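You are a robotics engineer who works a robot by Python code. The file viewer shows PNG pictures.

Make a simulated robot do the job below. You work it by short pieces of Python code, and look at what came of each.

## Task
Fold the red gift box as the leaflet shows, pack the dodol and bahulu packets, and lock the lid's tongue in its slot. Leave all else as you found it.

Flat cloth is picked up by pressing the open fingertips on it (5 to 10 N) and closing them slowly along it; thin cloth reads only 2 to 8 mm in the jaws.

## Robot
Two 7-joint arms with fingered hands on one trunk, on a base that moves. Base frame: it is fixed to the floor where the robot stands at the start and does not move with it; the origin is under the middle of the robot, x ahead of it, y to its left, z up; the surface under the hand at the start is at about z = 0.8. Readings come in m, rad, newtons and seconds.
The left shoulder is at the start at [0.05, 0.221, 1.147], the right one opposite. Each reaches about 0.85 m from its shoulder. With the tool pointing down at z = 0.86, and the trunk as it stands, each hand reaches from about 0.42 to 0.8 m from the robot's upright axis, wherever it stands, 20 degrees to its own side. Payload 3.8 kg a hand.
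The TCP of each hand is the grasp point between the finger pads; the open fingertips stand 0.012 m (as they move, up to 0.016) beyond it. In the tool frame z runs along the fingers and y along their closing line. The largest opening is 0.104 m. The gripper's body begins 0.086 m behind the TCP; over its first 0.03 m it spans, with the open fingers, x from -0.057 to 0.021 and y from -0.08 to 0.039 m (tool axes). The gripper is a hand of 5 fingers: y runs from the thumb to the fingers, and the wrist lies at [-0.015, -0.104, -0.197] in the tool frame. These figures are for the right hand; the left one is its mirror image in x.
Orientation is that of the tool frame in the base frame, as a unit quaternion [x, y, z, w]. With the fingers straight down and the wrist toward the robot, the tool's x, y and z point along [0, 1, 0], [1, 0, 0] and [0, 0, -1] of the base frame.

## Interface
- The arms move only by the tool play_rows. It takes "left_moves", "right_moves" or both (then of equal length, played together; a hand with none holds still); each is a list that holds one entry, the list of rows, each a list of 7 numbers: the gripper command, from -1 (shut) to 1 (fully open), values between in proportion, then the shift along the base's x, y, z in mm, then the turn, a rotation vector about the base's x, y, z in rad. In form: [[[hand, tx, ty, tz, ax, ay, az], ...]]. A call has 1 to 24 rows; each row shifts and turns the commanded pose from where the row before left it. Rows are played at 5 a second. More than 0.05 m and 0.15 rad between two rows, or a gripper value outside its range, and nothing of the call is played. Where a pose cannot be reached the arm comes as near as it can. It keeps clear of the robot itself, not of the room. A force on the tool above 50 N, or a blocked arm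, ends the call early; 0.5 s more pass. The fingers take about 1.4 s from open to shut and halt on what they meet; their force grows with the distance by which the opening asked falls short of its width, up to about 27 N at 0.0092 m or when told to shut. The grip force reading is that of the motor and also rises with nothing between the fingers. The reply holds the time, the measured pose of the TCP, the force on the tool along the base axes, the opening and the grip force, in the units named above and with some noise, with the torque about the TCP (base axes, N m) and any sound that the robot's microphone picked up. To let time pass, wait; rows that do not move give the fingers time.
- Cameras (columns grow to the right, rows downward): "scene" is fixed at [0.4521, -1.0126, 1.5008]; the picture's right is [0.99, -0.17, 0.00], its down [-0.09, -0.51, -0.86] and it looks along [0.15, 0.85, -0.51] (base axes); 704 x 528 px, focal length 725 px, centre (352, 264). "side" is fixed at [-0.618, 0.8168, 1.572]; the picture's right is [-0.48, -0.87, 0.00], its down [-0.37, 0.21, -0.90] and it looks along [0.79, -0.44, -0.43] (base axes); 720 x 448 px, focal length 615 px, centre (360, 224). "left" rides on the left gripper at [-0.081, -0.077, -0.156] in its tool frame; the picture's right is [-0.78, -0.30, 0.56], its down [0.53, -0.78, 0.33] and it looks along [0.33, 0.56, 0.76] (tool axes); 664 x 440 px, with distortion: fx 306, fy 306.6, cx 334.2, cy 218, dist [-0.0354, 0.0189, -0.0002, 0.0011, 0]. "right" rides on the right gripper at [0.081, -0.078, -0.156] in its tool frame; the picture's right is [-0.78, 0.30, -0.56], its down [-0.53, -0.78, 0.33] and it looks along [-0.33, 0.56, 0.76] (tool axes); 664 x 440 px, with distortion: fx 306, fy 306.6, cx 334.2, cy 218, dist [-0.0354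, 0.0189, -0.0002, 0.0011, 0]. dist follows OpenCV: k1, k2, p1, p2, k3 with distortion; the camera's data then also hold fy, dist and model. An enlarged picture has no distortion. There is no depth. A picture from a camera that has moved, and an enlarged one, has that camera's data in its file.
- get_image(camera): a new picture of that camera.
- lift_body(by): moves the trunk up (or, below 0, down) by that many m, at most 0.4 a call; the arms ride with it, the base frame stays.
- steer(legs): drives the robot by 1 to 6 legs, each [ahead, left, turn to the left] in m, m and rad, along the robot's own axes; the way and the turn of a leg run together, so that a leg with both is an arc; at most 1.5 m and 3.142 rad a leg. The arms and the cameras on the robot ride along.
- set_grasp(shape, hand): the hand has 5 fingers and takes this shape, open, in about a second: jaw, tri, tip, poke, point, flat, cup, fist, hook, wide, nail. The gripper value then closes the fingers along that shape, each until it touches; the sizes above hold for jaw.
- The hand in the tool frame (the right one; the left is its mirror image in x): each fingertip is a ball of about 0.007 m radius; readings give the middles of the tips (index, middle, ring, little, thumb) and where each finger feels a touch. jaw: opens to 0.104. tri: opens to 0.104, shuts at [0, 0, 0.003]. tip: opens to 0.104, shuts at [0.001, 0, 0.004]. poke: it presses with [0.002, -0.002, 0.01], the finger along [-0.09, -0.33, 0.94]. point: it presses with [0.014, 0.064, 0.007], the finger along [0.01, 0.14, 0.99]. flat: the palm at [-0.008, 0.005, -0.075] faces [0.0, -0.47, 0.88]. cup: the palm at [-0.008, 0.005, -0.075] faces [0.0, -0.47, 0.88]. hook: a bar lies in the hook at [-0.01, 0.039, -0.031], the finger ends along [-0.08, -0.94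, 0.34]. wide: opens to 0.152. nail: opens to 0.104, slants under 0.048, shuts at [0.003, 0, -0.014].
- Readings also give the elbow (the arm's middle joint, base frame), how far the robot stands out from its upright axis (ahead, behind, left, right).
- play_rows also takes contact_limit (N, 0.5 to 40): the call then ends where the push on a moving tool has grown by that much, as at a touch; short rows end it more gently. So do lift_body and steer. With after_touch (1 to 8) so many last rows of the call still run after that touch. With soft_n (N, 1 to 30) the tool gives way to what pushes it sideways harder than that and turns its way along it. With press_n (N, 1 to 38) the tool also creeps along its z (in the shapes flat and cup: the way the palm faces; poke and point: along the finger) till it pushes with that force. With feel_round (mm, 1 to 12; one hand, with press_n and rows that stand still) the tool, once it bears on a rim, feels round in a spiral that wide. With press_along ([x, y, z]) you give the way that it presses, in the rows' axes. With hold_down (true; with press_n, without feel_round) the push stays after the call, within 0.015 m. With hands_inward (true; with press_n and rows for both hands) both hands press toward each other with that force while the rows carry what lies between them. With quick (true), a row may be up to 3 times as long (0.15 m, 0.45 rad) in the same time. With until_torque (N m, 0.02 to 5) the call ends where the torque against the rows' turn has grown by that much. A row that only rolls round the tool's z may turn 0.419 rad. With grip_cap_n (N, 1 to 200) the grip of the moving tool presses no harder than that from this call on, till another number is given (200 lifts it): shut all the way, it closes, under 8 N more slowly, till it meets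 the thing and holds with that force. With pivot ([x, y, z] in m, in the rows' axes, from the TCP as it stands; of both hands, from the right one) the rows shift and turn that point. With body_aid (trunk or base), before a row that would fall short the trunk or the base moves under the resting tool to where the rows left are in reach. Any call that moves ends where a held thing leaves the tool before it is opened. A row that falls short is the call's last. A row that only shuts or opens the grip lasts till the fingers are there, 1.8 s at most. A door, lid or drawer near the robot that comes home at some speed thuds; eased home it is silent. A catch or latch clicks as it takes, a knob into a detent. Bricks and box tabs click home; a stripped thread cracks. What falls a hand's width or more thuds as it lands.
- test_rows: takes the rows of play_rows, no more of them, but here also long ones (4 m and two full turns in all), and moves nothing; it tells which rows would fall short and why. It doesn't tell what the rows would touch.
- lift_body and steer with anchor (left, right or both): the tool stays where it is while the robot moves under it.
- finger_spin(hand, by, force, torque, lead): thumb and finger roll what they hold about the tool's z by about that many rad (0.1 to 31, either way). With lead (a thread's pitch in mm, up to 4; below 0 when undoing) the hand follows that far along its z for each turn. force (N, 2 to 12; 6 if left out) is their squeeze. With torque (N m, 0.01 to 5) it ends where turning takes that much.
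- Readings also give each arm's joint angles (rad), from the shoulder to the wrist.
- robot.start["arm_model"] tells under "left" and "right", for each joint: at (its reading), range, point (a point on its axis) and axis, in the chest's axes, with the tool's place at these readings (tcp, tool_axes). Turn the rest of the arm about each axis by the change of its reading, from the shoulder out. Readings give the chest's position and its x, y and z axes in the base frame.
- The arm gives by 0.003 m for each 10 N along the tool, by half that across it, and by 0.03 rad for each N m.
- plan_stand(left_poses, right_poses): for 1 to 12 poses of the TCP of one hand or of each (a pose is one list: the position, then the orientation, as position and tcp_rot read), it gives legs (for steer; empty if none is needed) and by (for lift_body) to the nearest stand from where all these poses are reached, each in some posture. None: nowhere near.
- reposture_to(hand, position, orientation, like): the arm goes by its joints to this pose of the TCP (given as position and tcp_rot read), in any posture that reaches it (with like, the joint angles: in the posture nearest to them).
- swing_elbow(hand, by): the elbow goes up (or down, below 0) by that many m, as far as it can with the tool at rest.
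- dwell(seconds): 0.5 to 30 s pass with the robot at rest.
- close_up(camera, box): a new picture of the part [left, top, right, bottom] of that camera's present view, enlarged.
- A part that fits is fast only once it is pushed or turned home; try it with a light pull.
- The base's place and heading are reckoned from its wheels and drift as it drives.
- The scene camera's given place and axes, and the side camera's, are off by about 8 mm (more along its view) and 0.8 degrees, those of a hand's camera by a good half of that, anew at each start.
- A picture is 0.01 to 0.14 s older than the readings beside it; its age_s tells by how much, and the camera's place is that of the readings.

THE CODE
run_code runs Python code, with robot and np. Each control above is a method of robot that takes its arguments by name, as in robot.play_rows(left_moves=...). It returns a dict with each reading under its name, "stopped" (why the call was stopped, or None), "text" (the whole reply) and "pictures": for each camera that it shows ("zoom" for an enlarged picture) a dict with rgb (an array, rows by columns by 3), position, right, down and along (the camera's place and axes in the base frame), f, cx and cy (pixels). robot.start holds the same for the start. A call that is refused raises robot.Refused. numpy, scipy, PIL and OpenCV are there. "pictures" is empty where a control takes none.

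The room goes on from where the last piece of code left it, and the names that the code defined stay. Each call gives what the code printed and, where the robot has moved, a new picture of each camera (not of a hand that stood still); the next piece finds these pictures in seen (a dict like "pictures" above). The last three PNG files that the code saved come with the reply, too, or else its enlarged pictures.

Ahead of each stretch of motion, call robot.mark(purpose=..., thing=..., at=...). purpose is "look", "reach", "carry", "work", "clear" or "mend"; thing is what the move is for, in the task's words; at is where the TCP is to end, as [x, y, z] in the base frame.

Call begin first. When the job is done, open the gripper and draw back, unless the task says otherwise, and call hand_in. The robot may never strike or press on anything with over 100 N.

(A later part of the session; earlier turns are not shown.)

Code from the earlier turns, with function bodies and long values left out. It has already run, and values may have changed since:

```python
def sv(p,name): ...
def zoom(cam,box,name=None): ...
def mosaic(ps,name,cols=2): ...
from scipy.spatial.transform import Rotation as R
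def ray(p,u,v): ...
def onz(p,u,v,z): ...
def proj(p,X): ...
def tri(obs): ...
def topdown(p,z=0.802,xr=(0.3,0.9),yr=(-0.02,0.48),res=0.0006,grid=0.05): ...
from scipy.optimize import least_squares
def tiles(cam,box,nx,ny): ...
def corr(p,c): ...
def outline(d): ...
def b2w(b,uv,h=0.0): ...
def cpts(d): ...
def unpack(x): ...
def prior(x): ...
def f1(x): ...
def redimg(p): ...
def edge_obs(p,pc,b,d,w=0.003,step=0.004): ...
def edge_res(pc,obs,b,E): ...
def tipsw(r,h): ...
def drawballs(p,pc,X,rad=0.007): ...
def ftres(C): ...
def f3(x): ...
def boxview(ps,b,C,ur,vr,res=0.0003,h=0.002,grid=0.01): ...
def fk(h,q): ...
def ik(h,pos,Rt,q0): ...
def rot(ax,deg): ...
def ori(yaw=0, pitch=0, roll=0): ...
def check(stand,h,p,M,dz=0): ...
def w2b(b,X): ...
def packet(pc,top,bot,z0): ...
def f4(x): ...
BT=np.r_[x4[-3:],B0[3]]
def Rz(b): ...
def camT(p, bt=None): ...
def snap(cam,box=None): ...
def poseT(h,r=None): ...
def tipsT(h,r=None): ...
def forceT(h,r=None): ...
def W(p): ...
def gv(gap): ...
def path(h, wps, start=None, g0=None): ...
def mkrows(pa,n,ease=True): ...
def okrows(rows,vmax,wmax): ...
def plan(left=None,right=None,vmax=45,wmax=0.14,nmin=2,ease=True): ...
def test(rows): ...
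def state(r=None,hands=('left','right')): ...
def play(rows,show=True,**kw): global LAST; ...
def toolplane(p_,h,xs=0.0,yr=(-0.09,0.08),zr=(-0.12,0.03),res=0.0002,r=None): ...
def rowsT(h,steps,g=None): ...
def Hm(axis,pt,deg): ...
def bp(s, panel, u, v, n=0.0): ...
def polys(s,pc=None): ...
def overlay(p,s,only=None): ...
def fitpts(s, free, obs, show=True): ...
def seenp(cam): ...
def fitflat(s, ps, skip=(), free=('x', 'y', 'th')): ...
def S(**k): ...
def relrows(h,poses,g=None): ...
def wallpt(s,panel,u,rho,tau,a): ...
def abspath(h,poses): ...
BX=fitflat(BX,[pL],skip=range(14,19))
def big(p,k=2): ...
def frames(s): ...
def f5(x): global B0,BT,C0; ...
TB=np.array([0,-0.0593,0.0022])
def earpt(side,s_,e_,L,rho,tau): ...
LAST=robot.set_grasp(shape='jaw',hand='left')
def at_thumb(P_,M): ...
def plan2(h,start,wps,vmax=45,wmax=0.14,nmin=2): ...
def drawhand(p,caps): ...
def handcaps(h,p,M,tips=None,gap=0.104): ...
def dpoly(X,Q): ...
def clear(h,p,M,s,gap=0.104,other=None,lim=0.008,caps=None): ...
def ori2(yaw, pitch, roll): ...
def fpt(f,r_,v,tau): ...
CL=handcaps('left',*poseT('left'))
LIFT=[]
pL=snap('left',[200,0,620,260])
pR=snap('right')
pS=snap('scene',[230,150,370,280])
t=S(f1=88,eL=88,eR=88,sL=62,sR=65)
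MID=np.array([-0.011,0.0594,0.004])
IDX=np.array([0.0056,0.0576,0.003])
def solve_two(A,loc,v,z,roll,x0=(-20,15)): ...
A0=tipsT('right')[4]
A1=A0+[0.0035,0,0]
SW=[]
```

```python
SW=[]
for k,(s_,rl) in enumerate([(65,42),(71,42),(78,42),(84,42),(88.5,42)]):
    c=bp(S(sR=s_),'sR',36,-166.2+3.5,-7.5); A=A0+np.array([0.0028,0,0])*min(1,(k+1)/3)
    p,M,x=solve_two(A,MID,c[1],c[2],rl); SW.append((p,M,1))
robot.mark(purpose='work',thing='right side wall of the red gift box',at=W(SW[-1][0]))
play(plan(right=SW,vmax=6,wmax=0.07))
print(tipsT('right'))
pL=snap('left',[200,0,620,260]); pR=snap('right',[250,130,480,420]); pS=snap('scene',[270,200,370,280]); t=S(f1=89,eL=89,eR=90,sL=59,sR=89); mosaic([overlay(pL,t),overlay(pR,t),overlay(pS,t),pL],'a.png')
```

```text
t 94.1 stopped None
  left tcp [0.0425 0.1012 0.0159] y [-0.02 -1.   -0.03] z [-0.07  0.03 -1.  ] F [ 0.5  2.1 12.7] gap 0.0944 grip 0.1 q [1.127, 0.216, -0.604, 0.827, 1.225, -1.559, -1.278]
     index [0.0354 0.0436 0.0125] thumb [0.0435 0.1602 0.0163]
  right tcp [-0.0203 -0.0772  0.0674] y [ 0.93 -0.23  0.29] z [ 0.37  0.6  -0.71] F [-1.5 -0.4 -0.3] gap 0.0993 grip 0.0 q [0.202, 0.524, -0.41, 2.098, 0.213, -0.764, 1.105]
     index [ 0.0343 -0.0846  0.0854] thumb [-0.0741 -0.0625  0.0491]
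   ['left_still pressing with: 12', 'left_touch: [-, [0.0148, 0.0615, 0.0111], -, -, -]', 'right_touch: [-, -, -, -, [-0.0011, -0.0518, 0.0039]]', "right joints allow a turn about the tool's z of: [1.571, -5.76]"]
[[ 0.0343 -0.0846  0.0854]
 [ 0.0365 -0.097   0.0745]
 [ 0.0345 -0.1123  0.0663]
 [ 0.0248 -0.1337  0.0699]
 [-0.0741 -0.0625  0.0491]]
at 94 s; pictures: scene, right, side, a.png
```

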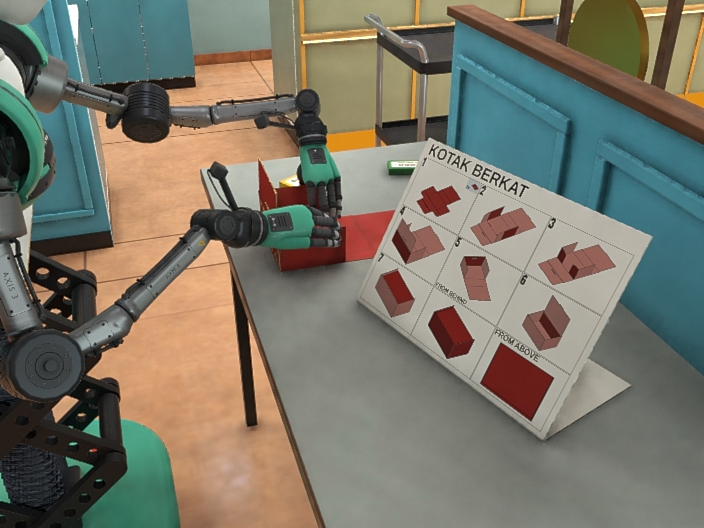

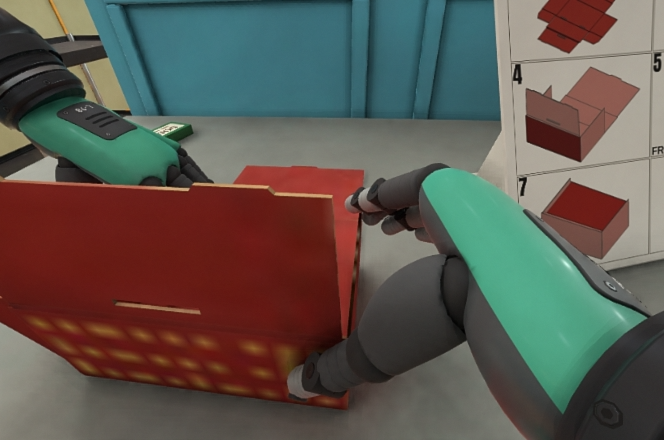

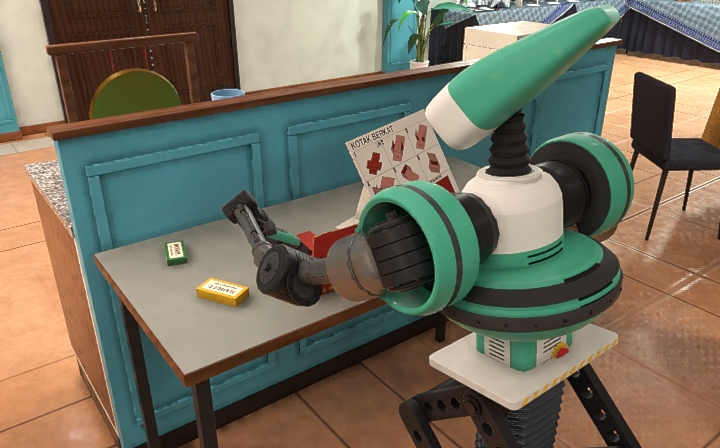

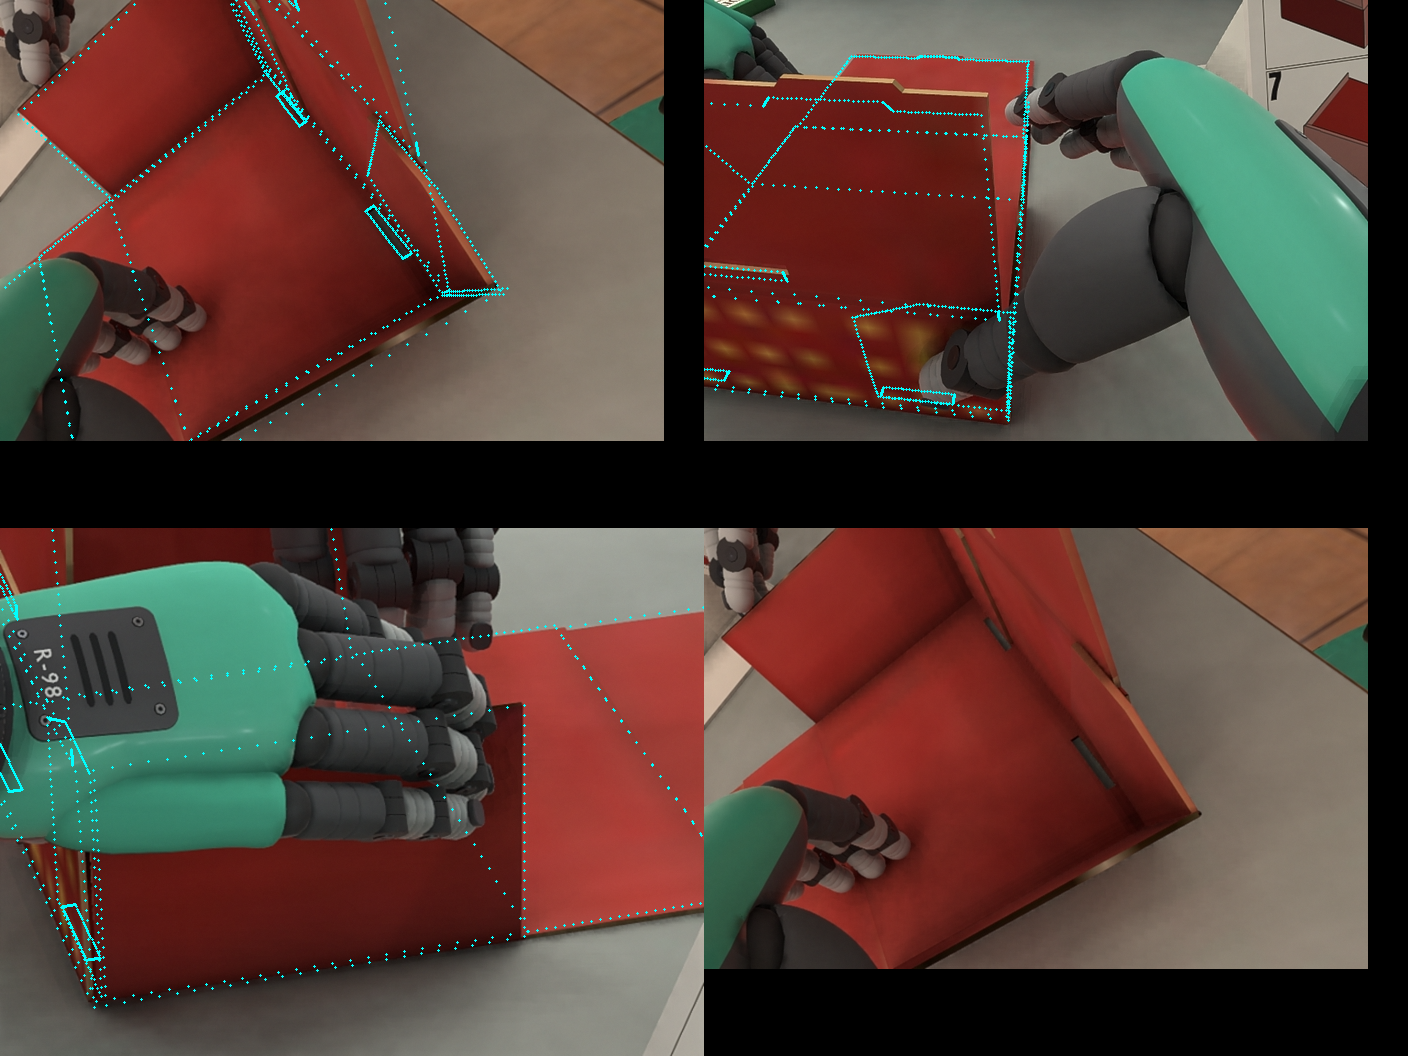

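```python
p,M=poseT('right'); A=tipsT('right')[4]; Z=Rz(BT)
robot.mark(purpose='work',thing='hold the red gift box by its right wall',at=W(p+[0,0,-0.004]))
ps=[(p,M)]
for k in range(1,7):
    Mk=R.from_rotvec(np.radians(0.85*k)*np.array([0.23,0.97,0])).as_matrix()@M
    ps.append((A+[0,0.0001*k,0]-Mk@(M.T@(A-p)),Mk))
play(relrows('right',ps),contact_limit=4)
play(rowsT('right',[(0,0,0)]*3))
print(tipsT('right'))
pL=snap('left',[190,0,330,90]); pS=snap('scene',[270,200,370,280]); mosaic([pL,pS],'a.png')
```

```text
t 96.3 stopped None
  left tcp [0.0423 0.1011 0.0163] y [-0.02 -1.   -0.02] z [-0.07  0.03 -1.  ] F [-0.8  2.  13.2] gap 0.0944 grip 0.1 q [1.127, 0.216, -0.602, 0.827, 1.225, -1.559, -1.278]
     index [0.0349 0.0435 0.013 ] thumb [0.0435 0.1601 0.0165]
  right tcp [-0.0182 -0.0777  0.0638] y [ 0.95 -0.24  0.2 ] z [ 0.31  0.62 -0.72] F [-2.   0.2  2.8] gap 0.0946 grip 0.1 q [0.246, 0.529, -0.412, 2.077, 0.298, -0.834, 1.11]
     index [ 0.0386 -0.0846  0.0786] thumb [-0.0721 -0.0633  0.0516]
   ['left_still pressing with: 12', 'left_touch: [-, [0.0157, 0.0624, 0.0118], -, -, -]', 'right_touch: [[0.0024, 0.0592, 0.001], [-0.0064, 0.0631, 0.0111], -, -, [0.0001, -0.0513, 0.0033]]', "right joints allow a turn about the tool's z of: [1.571, -0.698]"]
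t 97.5 stopped None
  left tcp [0.0426 0.1011 0.0159] y [-0.02 -1.   -0.03] z [-0.07  0.03 -1.  ] F [ 1.2  0.8 11.4] gap 0.0944 grip 0.1 q [1.127, 0.216, -0.604, 0.827, 1.223, -1.557, -1.276]
     index [0.0353 0.0435 0.0125] thumb [0.0437 0.1601 0.0163]
  right tcp [-0.0181 -0.078   0.0637] y [ 0.95 -0.24  0.2 ] z [ 0.31  0.61 -0.73] F [-2.1  0.2  3.3] gap 0.0915 grip 0.0 q [0.246, 0.527, -0.412, 2.077, 0.295, -0.834, 1.11]
     index [ 0.039  -0.086   0.0782] thumb [-0.0719 -0.0635  0.0513]
   ['left_mean force: [0.76, 0.89, 11.51]', 'left_still pressing with: 12', 'left_touch: [-, [0.0155, 0.0619, 0.0111], -, -, -]', 'right_mean force: [-2.12, -0.74, 2.72]', 'right_touch: [[0.002, 0.058, 0.0008], [-0.0082, 0.0625, 0.0114], -, -, [0.0005, -0.0507, 0.0031]]', "right joints allow a turn about the tool's z of: [1.571, -0.698]"]
[[ 0.039  -0.086   0.0782]
 [ 0.0388 -0.0996  0.0661]
 [ 0.0362 -0.1133  0.0573]
 [ 0.0267 -0.1348  0.0611]
 [-0.0719 -0.0635  0.0513]]
at 98 s; pictures: scene, right, side, a.png
```

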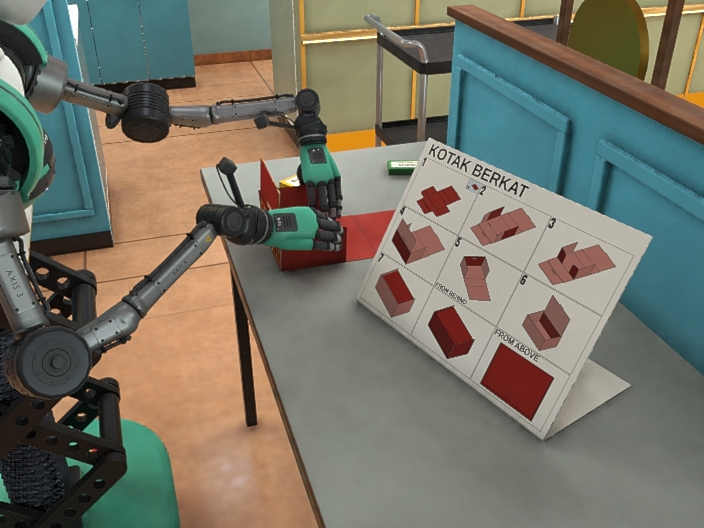

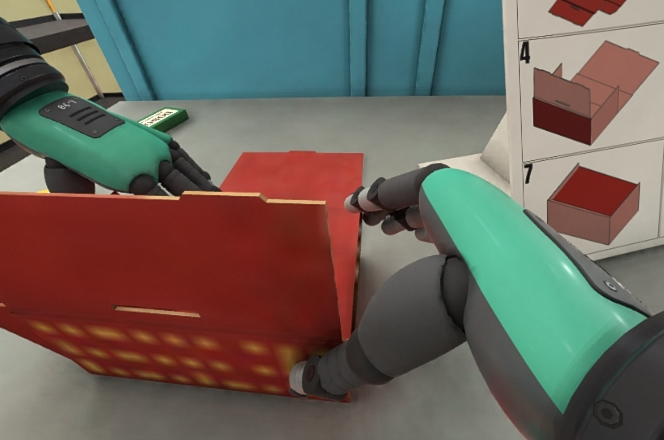

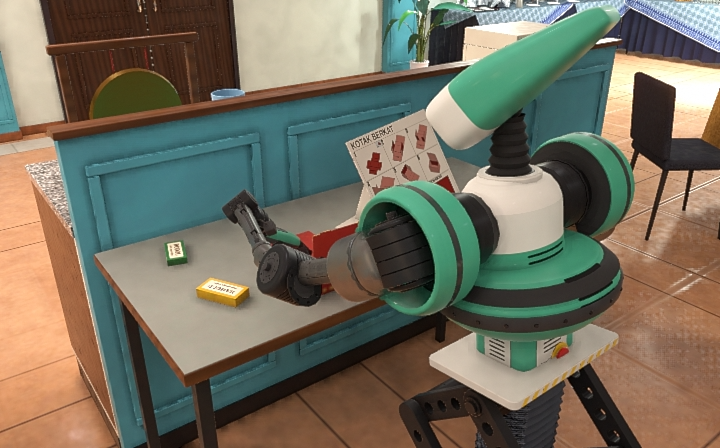

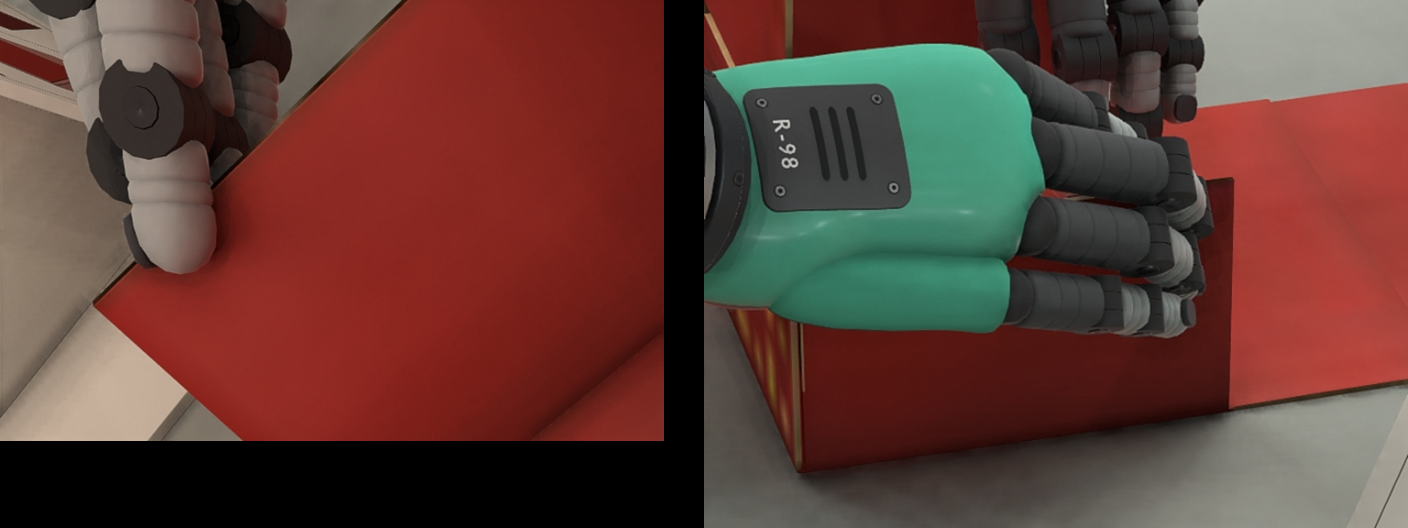

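```python
pR=snap('right',[0,150,400,420]); pL2=snap('left',[380,0,560,200])
t=fitpts(BX,['sR'],[(pS,'sR',62.5,-166.2,528,178),(pL,'sR',62.5,-166.2,94,304)])
BX.update(sR=t['sR'],f1=90,f2=2,f3=2,eR=90,eL=92,sL=60)
mosaic([overlay(pR,BX),overlay(pL2,BX),pR,pL2],'a.png')
```

```text
{'sR': 86.7404} res mm [-0.2  1.1  1.2  0.9]
at 100 s; pictures: a.png
```

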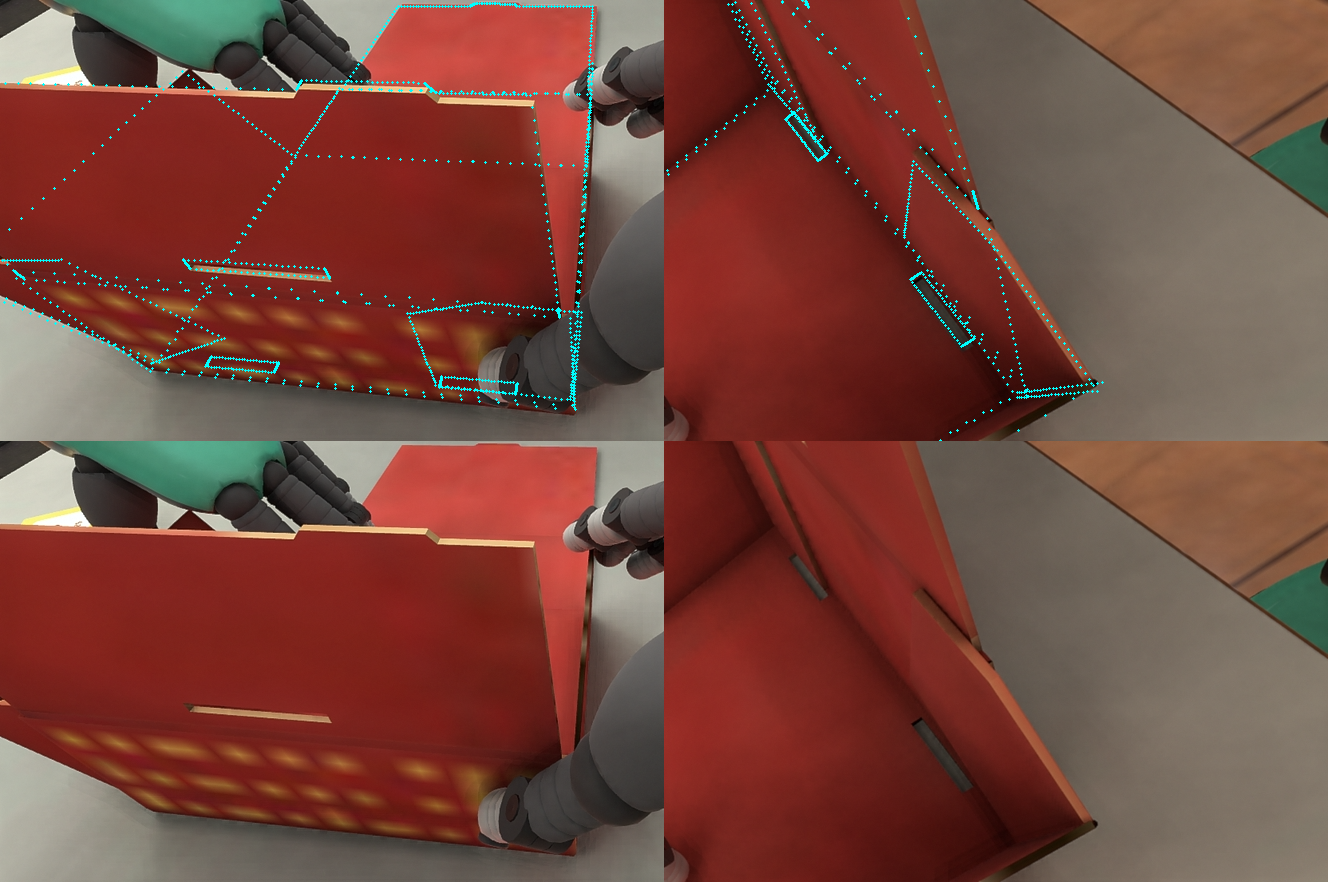

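```python
p,M=poseT('right'); A=tipsT('right')[4]
robot.mark(purpose='work',thing='right side wall of the red gift box',at=W(p+[0,0.002,0]))
ps=[(p,M)]
for k in range(1,4):
    Mk=rot('z',0.72*k)@M; ps.append((A-Mk@(M.T@(A-p)),Mk))
rows=relrows('right',ps); rows['right']+=[[1,0,0,0,0,0,0]]*2
play(rows); print(tipsT('right'))
pL=snap('left',[190,0,330,90]); pS=snap('scene',[270,200,370,280]); mosaic([overlay(pL,S(sR=90),['sR']),overlay(pS,S(sR=90),['sR','front'])],'a.png')
CR=handcaps('right',*poseT('right'))
def oriL(gam,pitch,yaw=-91): return rot('z',yaw+90)@rot('y',-gam)@ori(-90,pitch)
def firsttouch(p,M,s,gap=0.104):
    # smallest roll-over angle that the hand forces
    cs=[c for c in handcaps('left',p,M,gap=gap) if not c[0].startswith('thumb')]; X=np.array([c[1] for c in cs]); rr=np.array([c[2] for c in cs]); best=(0,None)
    for tot in range(180,-1,-3):
        t=dict(s); t.update(f2=tot/2,f3=tot/2); dd=dpoly(X,polys(t)['inner'])-0.001-rr
        if dd.min()<0: return tot,cs[int(dd.argmin())][0]
    return best
for P_,gam,pt,sl in [((-0.135,0.150,0.066),20,32,60),((-0.11,0.150,0.062),20,32,60),((-0.08,0.148,0.058),20,32,60),((-0.055,0.145,0.056),20,32,60),((-0.035,0.14,0.056),20,32,60),((-0.03,0.103,0.056),20,32,90),((-0.028,0.104,0.055),15,22,90),((-0.028,0.106,0.055),10,12,90),((-0.028,0.109,0.055),5,2,90)]:
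    M=oriL(gam,pt); p=np.array(P_)-M@TB; ft=firsttouch(p,M,BX)
    print(P_,'idx',(p+M@[-0.006,0.058,0.003]).round(3),ft,clear('left',p,M,S(sL=sl,f2=ft[0]/2+1.5,f3=ft[0]/2+1.5),other=CR,lim=0.006))
```

```text
t 101.4 stopped None
  left tcp [0.0424 0.101  0.0162] y [-0.02 -1.   -0.03] z [-0.07  0.03 -1.  ] F [ 0.9  0.7 12.1] gap 0.0944 grip 0.1 q [1.127, 0.216, -0.604, 0.827, 1.223, -1.559, -1.276]
     index [0.0351 0.0434 0.0128] thumb [0.0434 0.16   0.0166]
  right tcp [-0.0186 -0.077   0.0649] y [ 0.96 -0.2   0.21] z [ 0.29  0.62 -0.73] F [-1.3 -1.8  4.5] gap 0.0936 grip 0.0 q [0.265, 0.553, -0.422, 2.065, 0.351, -0.815, 1.077]
     index [ 0.0329 -0.0809  0.0764] thumb [-0.0734 -0.0641  0.0518]
   ['left_mean force: [0.56, 1.5, 11.6]', 'left_still pressing with: 12', 'left_touch: [-, [0.0147, 0.0617, 0.0119], -, -, -]', 'right_mean force: [-1.19, -2.02, 4.09]', 'right_touch: [[0.0023, 0.0526, 0.0019], [-0.0062, 0.0618, 0.0123], -, -, [-0.0001, -0.0521, 0.0027]]', "right joints allow a turn about the tool's z of: [1.571, -0.524]"]
[[ 0.0329 -0.0809  0.0764]
 [ 0.0391 -0.0945  0.0666]
 [ 0.0369 -0.1104  0.0589]
 [ 0.0282 -0.1322  0.0629]
 [-0.0734 -0.0641  0.0518]]
(-0.135, 0.15, 0.066) idx [-0.163  0.051  0.122] (0, None) {}
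(-0.11, 0.15, 0.062) idx [-0.138  0.051  0.118] (0, None) {}
(-0.08, 0.148, 0.058) idx [-0.108  0.049  0.114] (0, 'little0') {'little0/inner': 3}
(-0.055, 0.145, 0.056) idx [-0.083  0.046  0.112] (21, 'little0') {'ring0/inner': 3, 'little0/inner': 3, 'thumb0/sL': 6}
(-0.035, 0.14, 0.056) idx [-0.063  0.041  0.112] (39, 'ring0') {'thumb0/sL': 1, 'ring0/inner': 2}
(-0.03, 0.103, 0.056) idx [-0.058  0.004  0.112] (42, 'ring0') {'thumb0/sL': 0, 'ring0/inner': 1, 'middle0/inner': 5, 'thumb1/sL': 5}
(-0.028, 0.104, 0.055) idx [-0.047 -0.005  0.095] (69, 'middle0') {'middle0/inner': 1, 'thumb0/sL': 1, 'index0/inner': 2, 'thumb1/sL': 2, 'ring0/inner': 4, 'thumb1/inner': 5}
(-0.028, 0.106, 0.055) idx [-0.04  -0.009  0.077] (117, 'index0') {'thumb1/sL': 0, 'thumb0/sL': 0, 'index0/inner': 1, 'thumb0/inner': 5}
(-0.028, 0.109, 0.055) idx [-0.036 -0.008  0.058] (144, 'index0') {'thumb1/sL': -1, 'thumb0/sL': -1, 'index0/inner': 1}
at 102 s; pictures: scene, side, a.png
```

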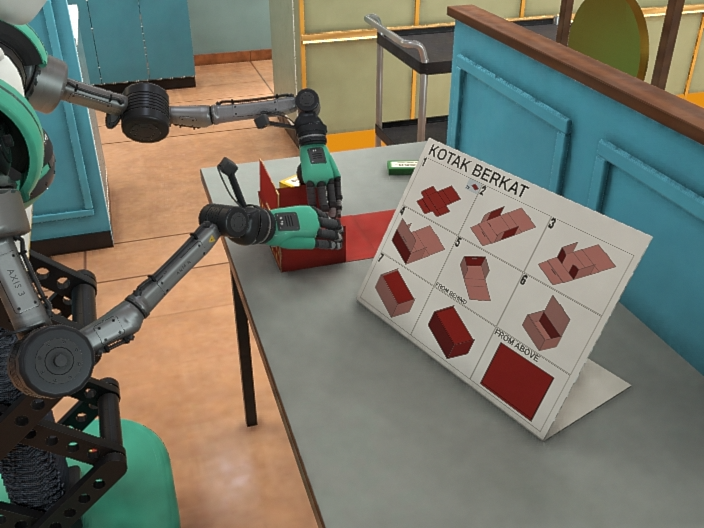

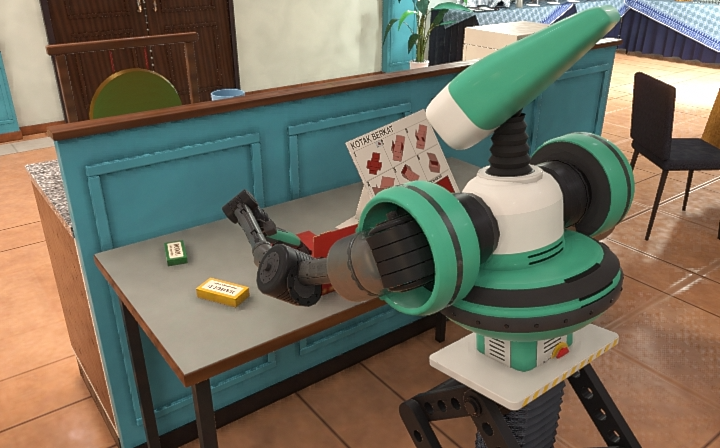

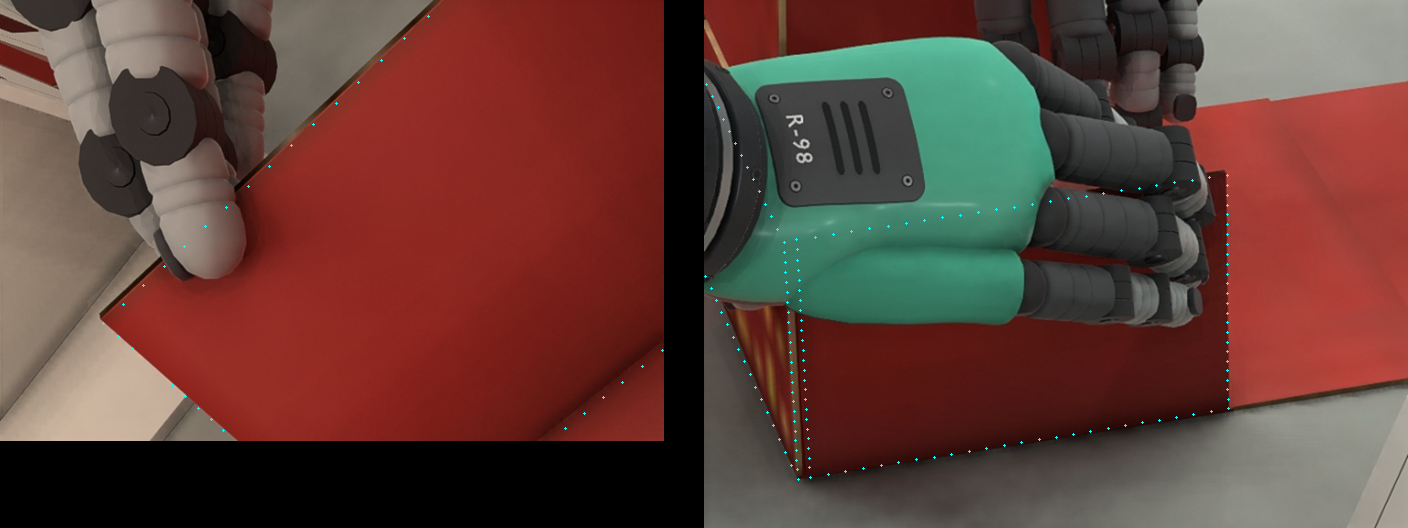

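```python
BX.update(sR=90)
IL=np.array([-0.006,0.058,0.003])
def at_idx(P_,M,g=1): return (np.array(P_)-M@IL,M,g)
st=(np.array([0.041,0.1016,0.010]),rot('y',5)@ori(-91,-3))
wps=[at_idx((0.035,0.048,0.04),oriL(-4,2)),at_idx((0.025,0.07,0.088),oriL(0,14)),at_idx((-0.02,0.108,0.116),oriL(8,26)),at_idx((-0.08,0.114,0.12),oriL(16,31)),at_idx((-0.118,0.103,0.119),oriL(20,32)),at_idx((-0.122,0.066,0.117),oriL(20,32))]
pa=path('left',wps,start=st)
for s_ in np.linspace(0,pa[0][-1],20)[1:]:
    p=pa[1](s_); M=pa[2](s_).as_matrix(); c=clear('left',p,M,BX,other=CR,lim=0.008)
    if c: print((p+M@IL).round(3),c)
rows=plan2('left',st,wps,vmax=30,wmax=0.12); test(rows)
```

```text
[0.035 0.046 0.026] {'thumb1/sL': 6, 'thumb2/sL': 7}
14 rows: every row is in reach
left fingertips at the last pose, as now bent (base frame): [[0.446, 0.266, 0.917], [0.462, 0.266, 0.921], [0.476, 0.27, 0.931], [0.484, 0.283, 0.95], [0.459, 0.369, 0.861]]
at 104 s; pictures: scene, side
```

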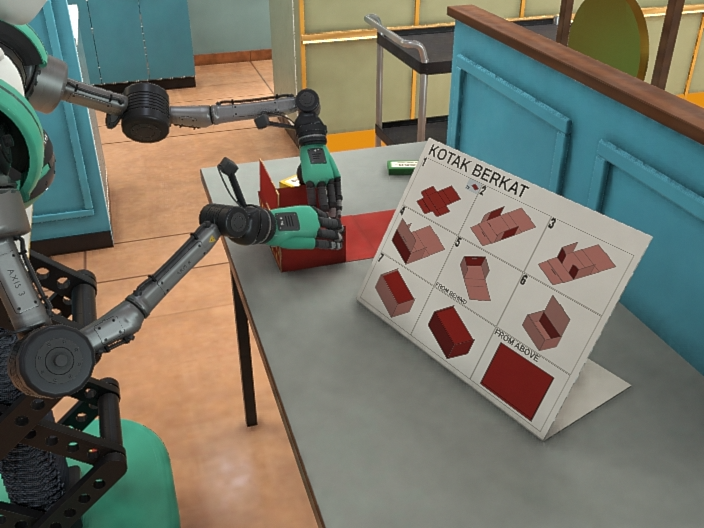

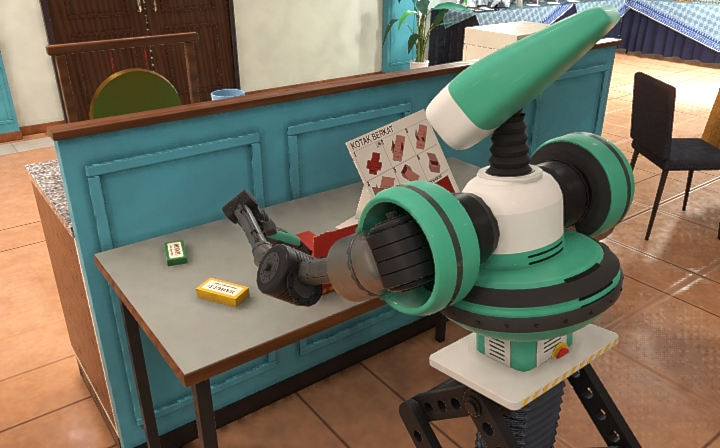

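```python
robot.mark(purpose='reach',thing='inner flap of the front wall',at=W(wps[-1][0]))
play(rows); print(tipsT('right'))
pL=snap('left'); pR=snap('right'); pS=snap('scene',[230,150,370,280]); mosaic([overlay(pL,BX),overlay(pR,BX),overlay(pS,BX)],'a.png')
```

```text
t 107.2 stopped None
  left tcp [-0.1054  0.1173  0.0891] y [-0.19 -0.85  0.5 ] z [ 0.29 -0.53 -0.8 ] F [-0.3 -0.3 -0.2] gap 0.0944 grip 0.1 q [0.284, 0.475, -0.037, 1.892, 1.651, -1.442, -1.449]
     index [-0.1214  0.0672  0.1139] thumb [-0.0939  0.1667  0.0588]
  right tcp [-0.0175 -0.0759  0.0639] y [ 0.96 -0.2   0.2 ] z [ 0.28  0.62 -0.73] F [ 0.7 -0.9  1.3] gap 0.0946 grip 0.2 q [0.267, 0.552, -0.424, 2.063, 0.354, -0.815, 1.075]
     index [ 0.0376 -0.0821  0.0762] thumb [-0.0704 -0.0612  0.0523]
   ['right_touch: [[-0.0007, 0.0566, -0.0017], [-0.0061, 0.0625, 0.0103], -, -, [0.0031, -0.05, 0.0043]]', "left joints allow a turn about the tool's z of: [2.269, -1.92]"]
[[ 0.0376 -0.0821  0.0762]
 [ 0.0417 -0.0934  0.066 ]
 [ 0.0382 -0.1089  0.0575]
 [ 0.0295 -0.1308  0.0614]
 [-0.0704 -0.0612  0.0523]]
at 108 s; pictures: scene, left, side, a.png
```

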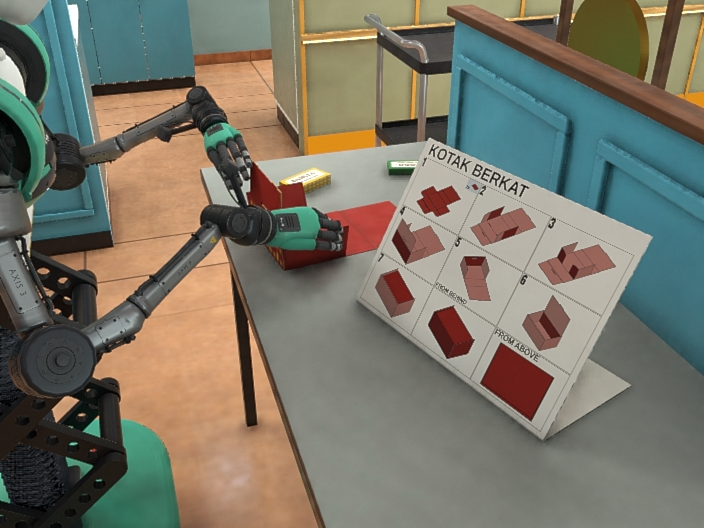

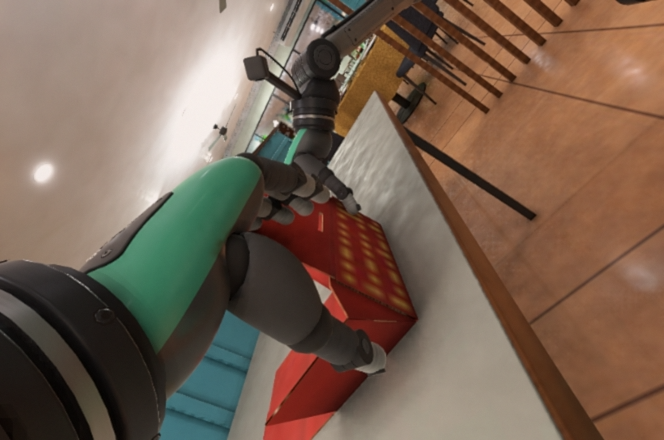

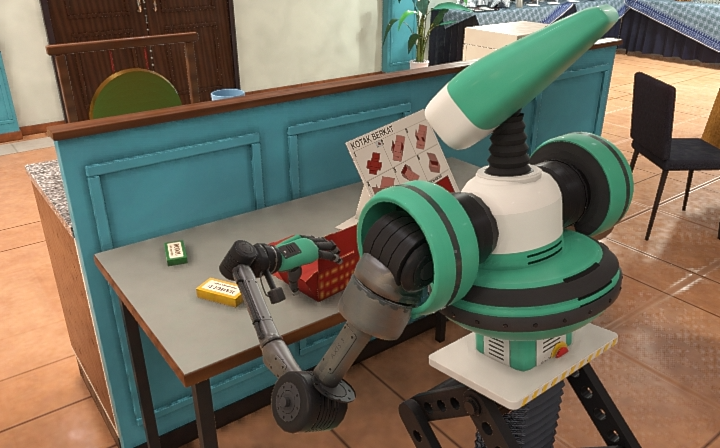

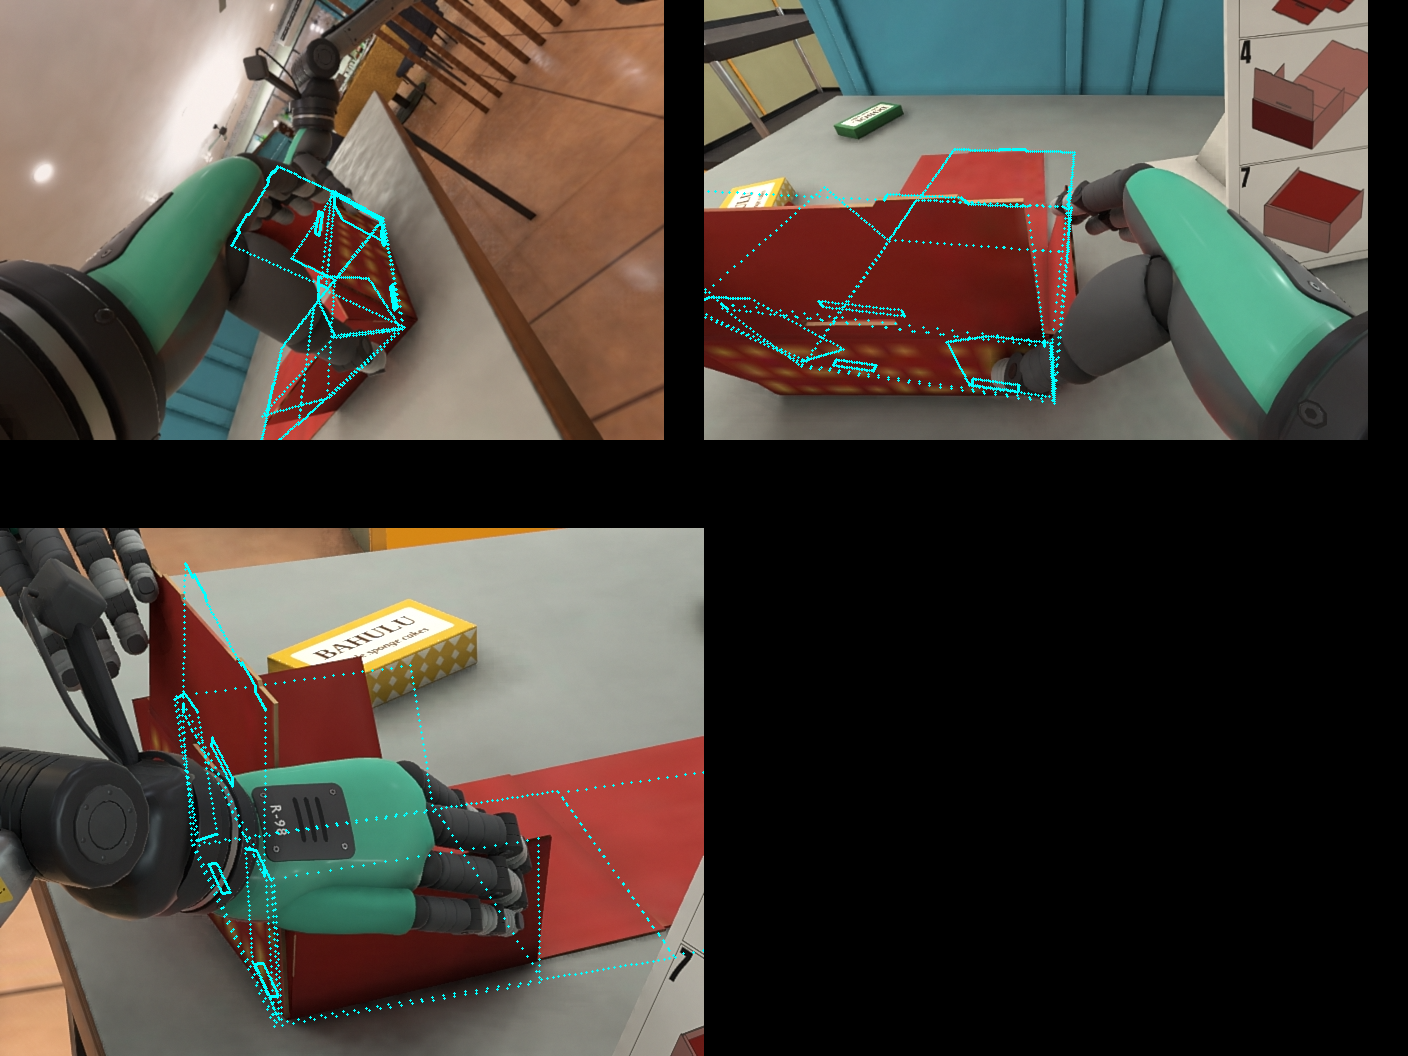

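```python
q1=snap('scene',[270,200,400,280]); q2=snap('right',[180,130,420,420]); q3=snap('left',[250,170,470,440]); q4=snap('side',[290,215,380,310]); q5=snap('right',[0,150,260,420])
mosaic([q1,q2],'a.png'); mosaic([q3,q4],'b.png'); sv(q5,'c.png')
```

```text
at 110 s; pictures: a.png, b.png, c.png
```

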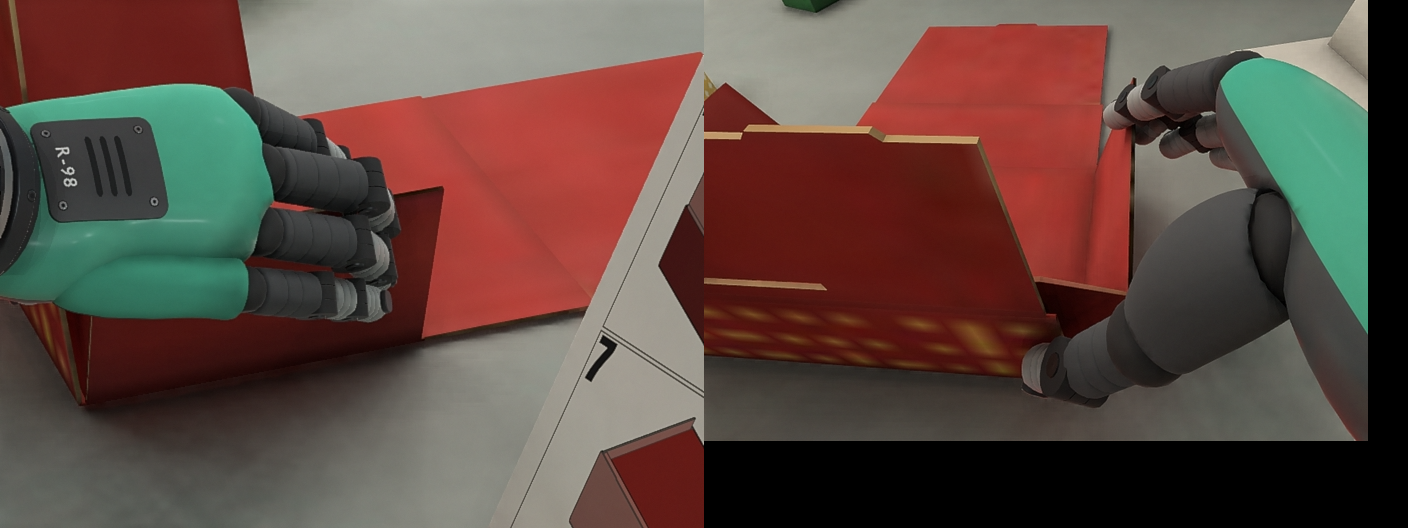

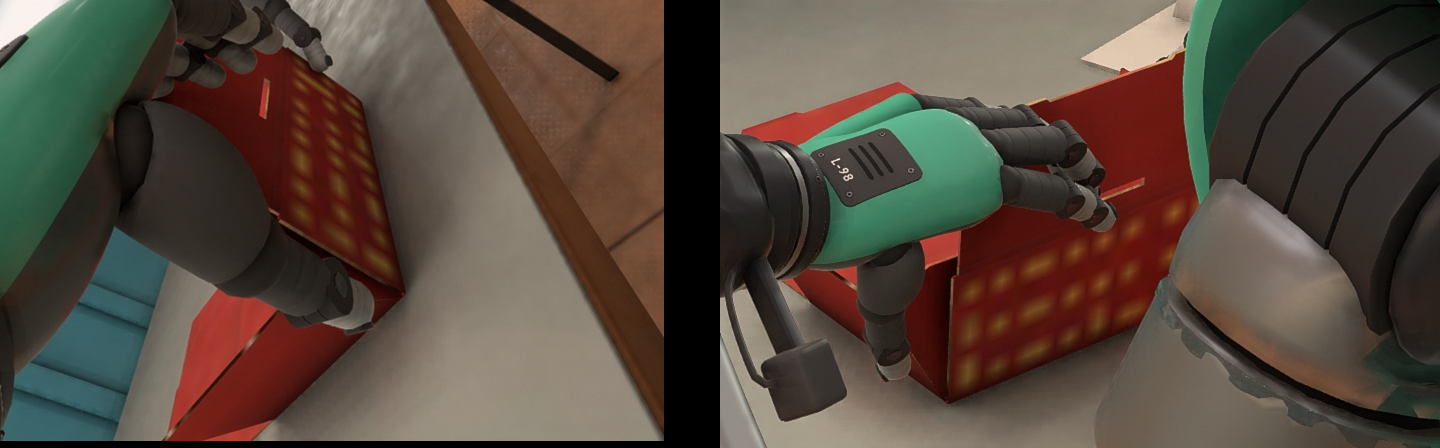

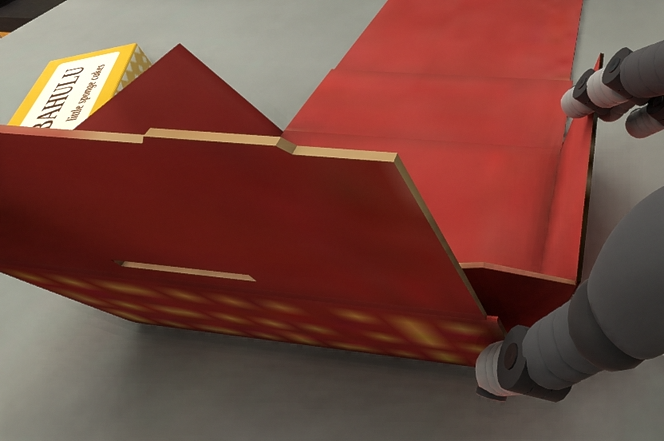

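```python
n2=snap('right',[180,130,420,420]); n1=snap('scene',[270,200,400,280]); n5=snap('right',[0,150,260,420]); n3=snap('left',[250,170,470,440])
mosaic([n1,n2,n5,n3],'a.png')
```

```text
at 113 s; pictures: a.png
```

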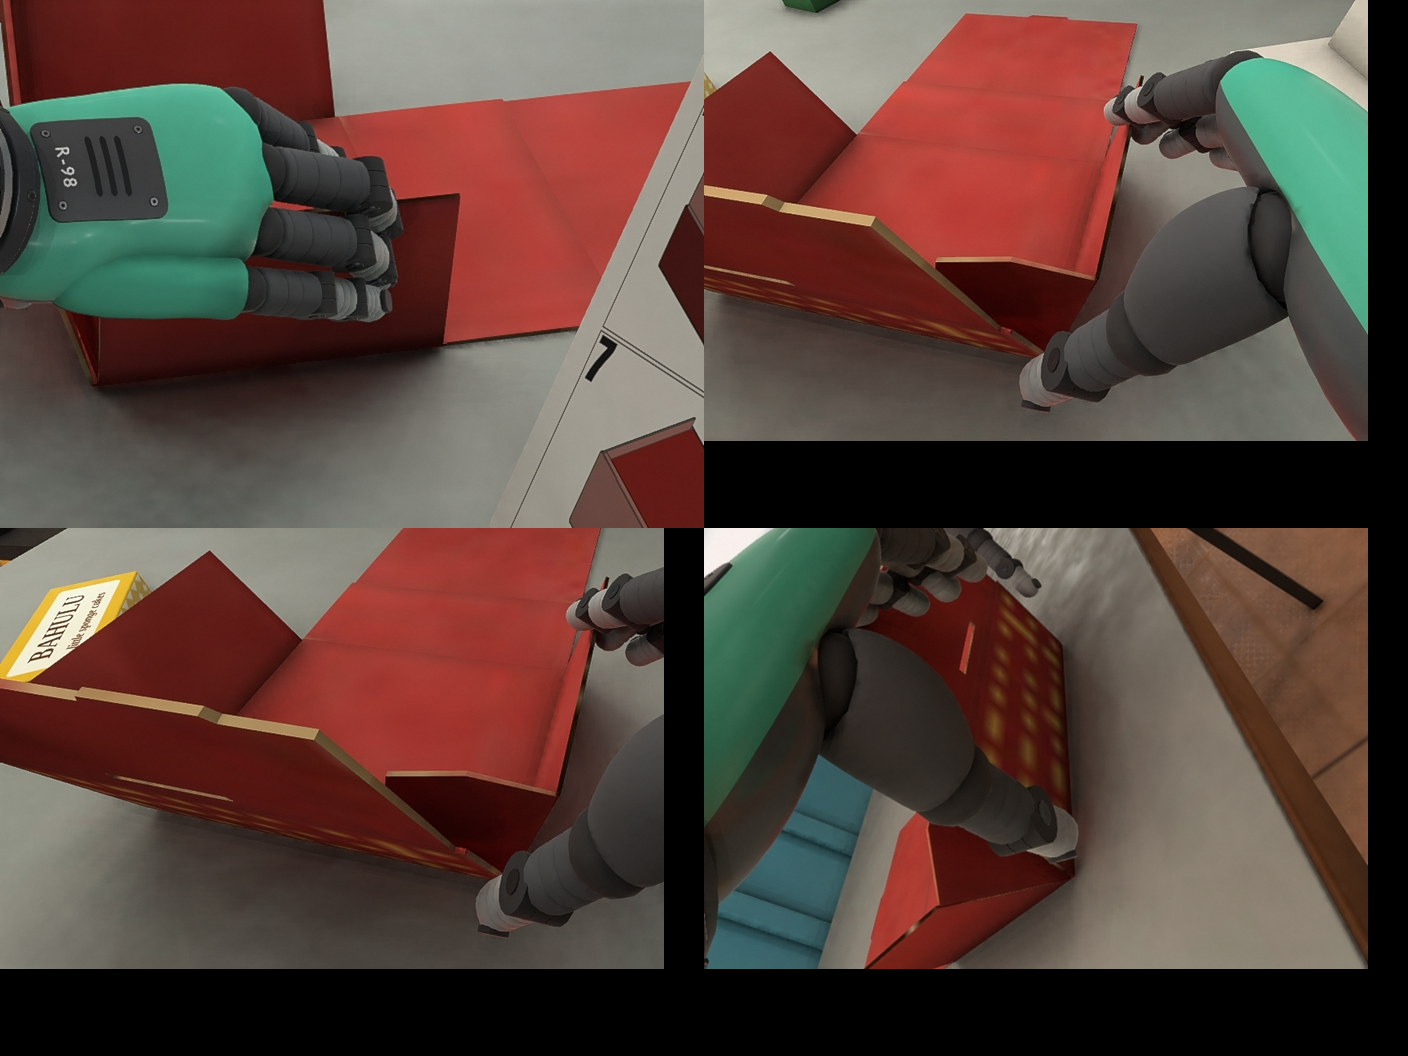

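```python
n2=snap('right',[150,130,420,420]); n1=snap('scene',[245,190,400,285]); n5=snap('right',[0,150,260,420]); n3=snap('left',[250,170,470,440]); n4=snap('side',[290,215,380,310])
mosaic([n1,n2,n5,n3],'a.png'); sv(n4,'b.png')
```

```text
at 115 s; pictures: a.png, b.png
```

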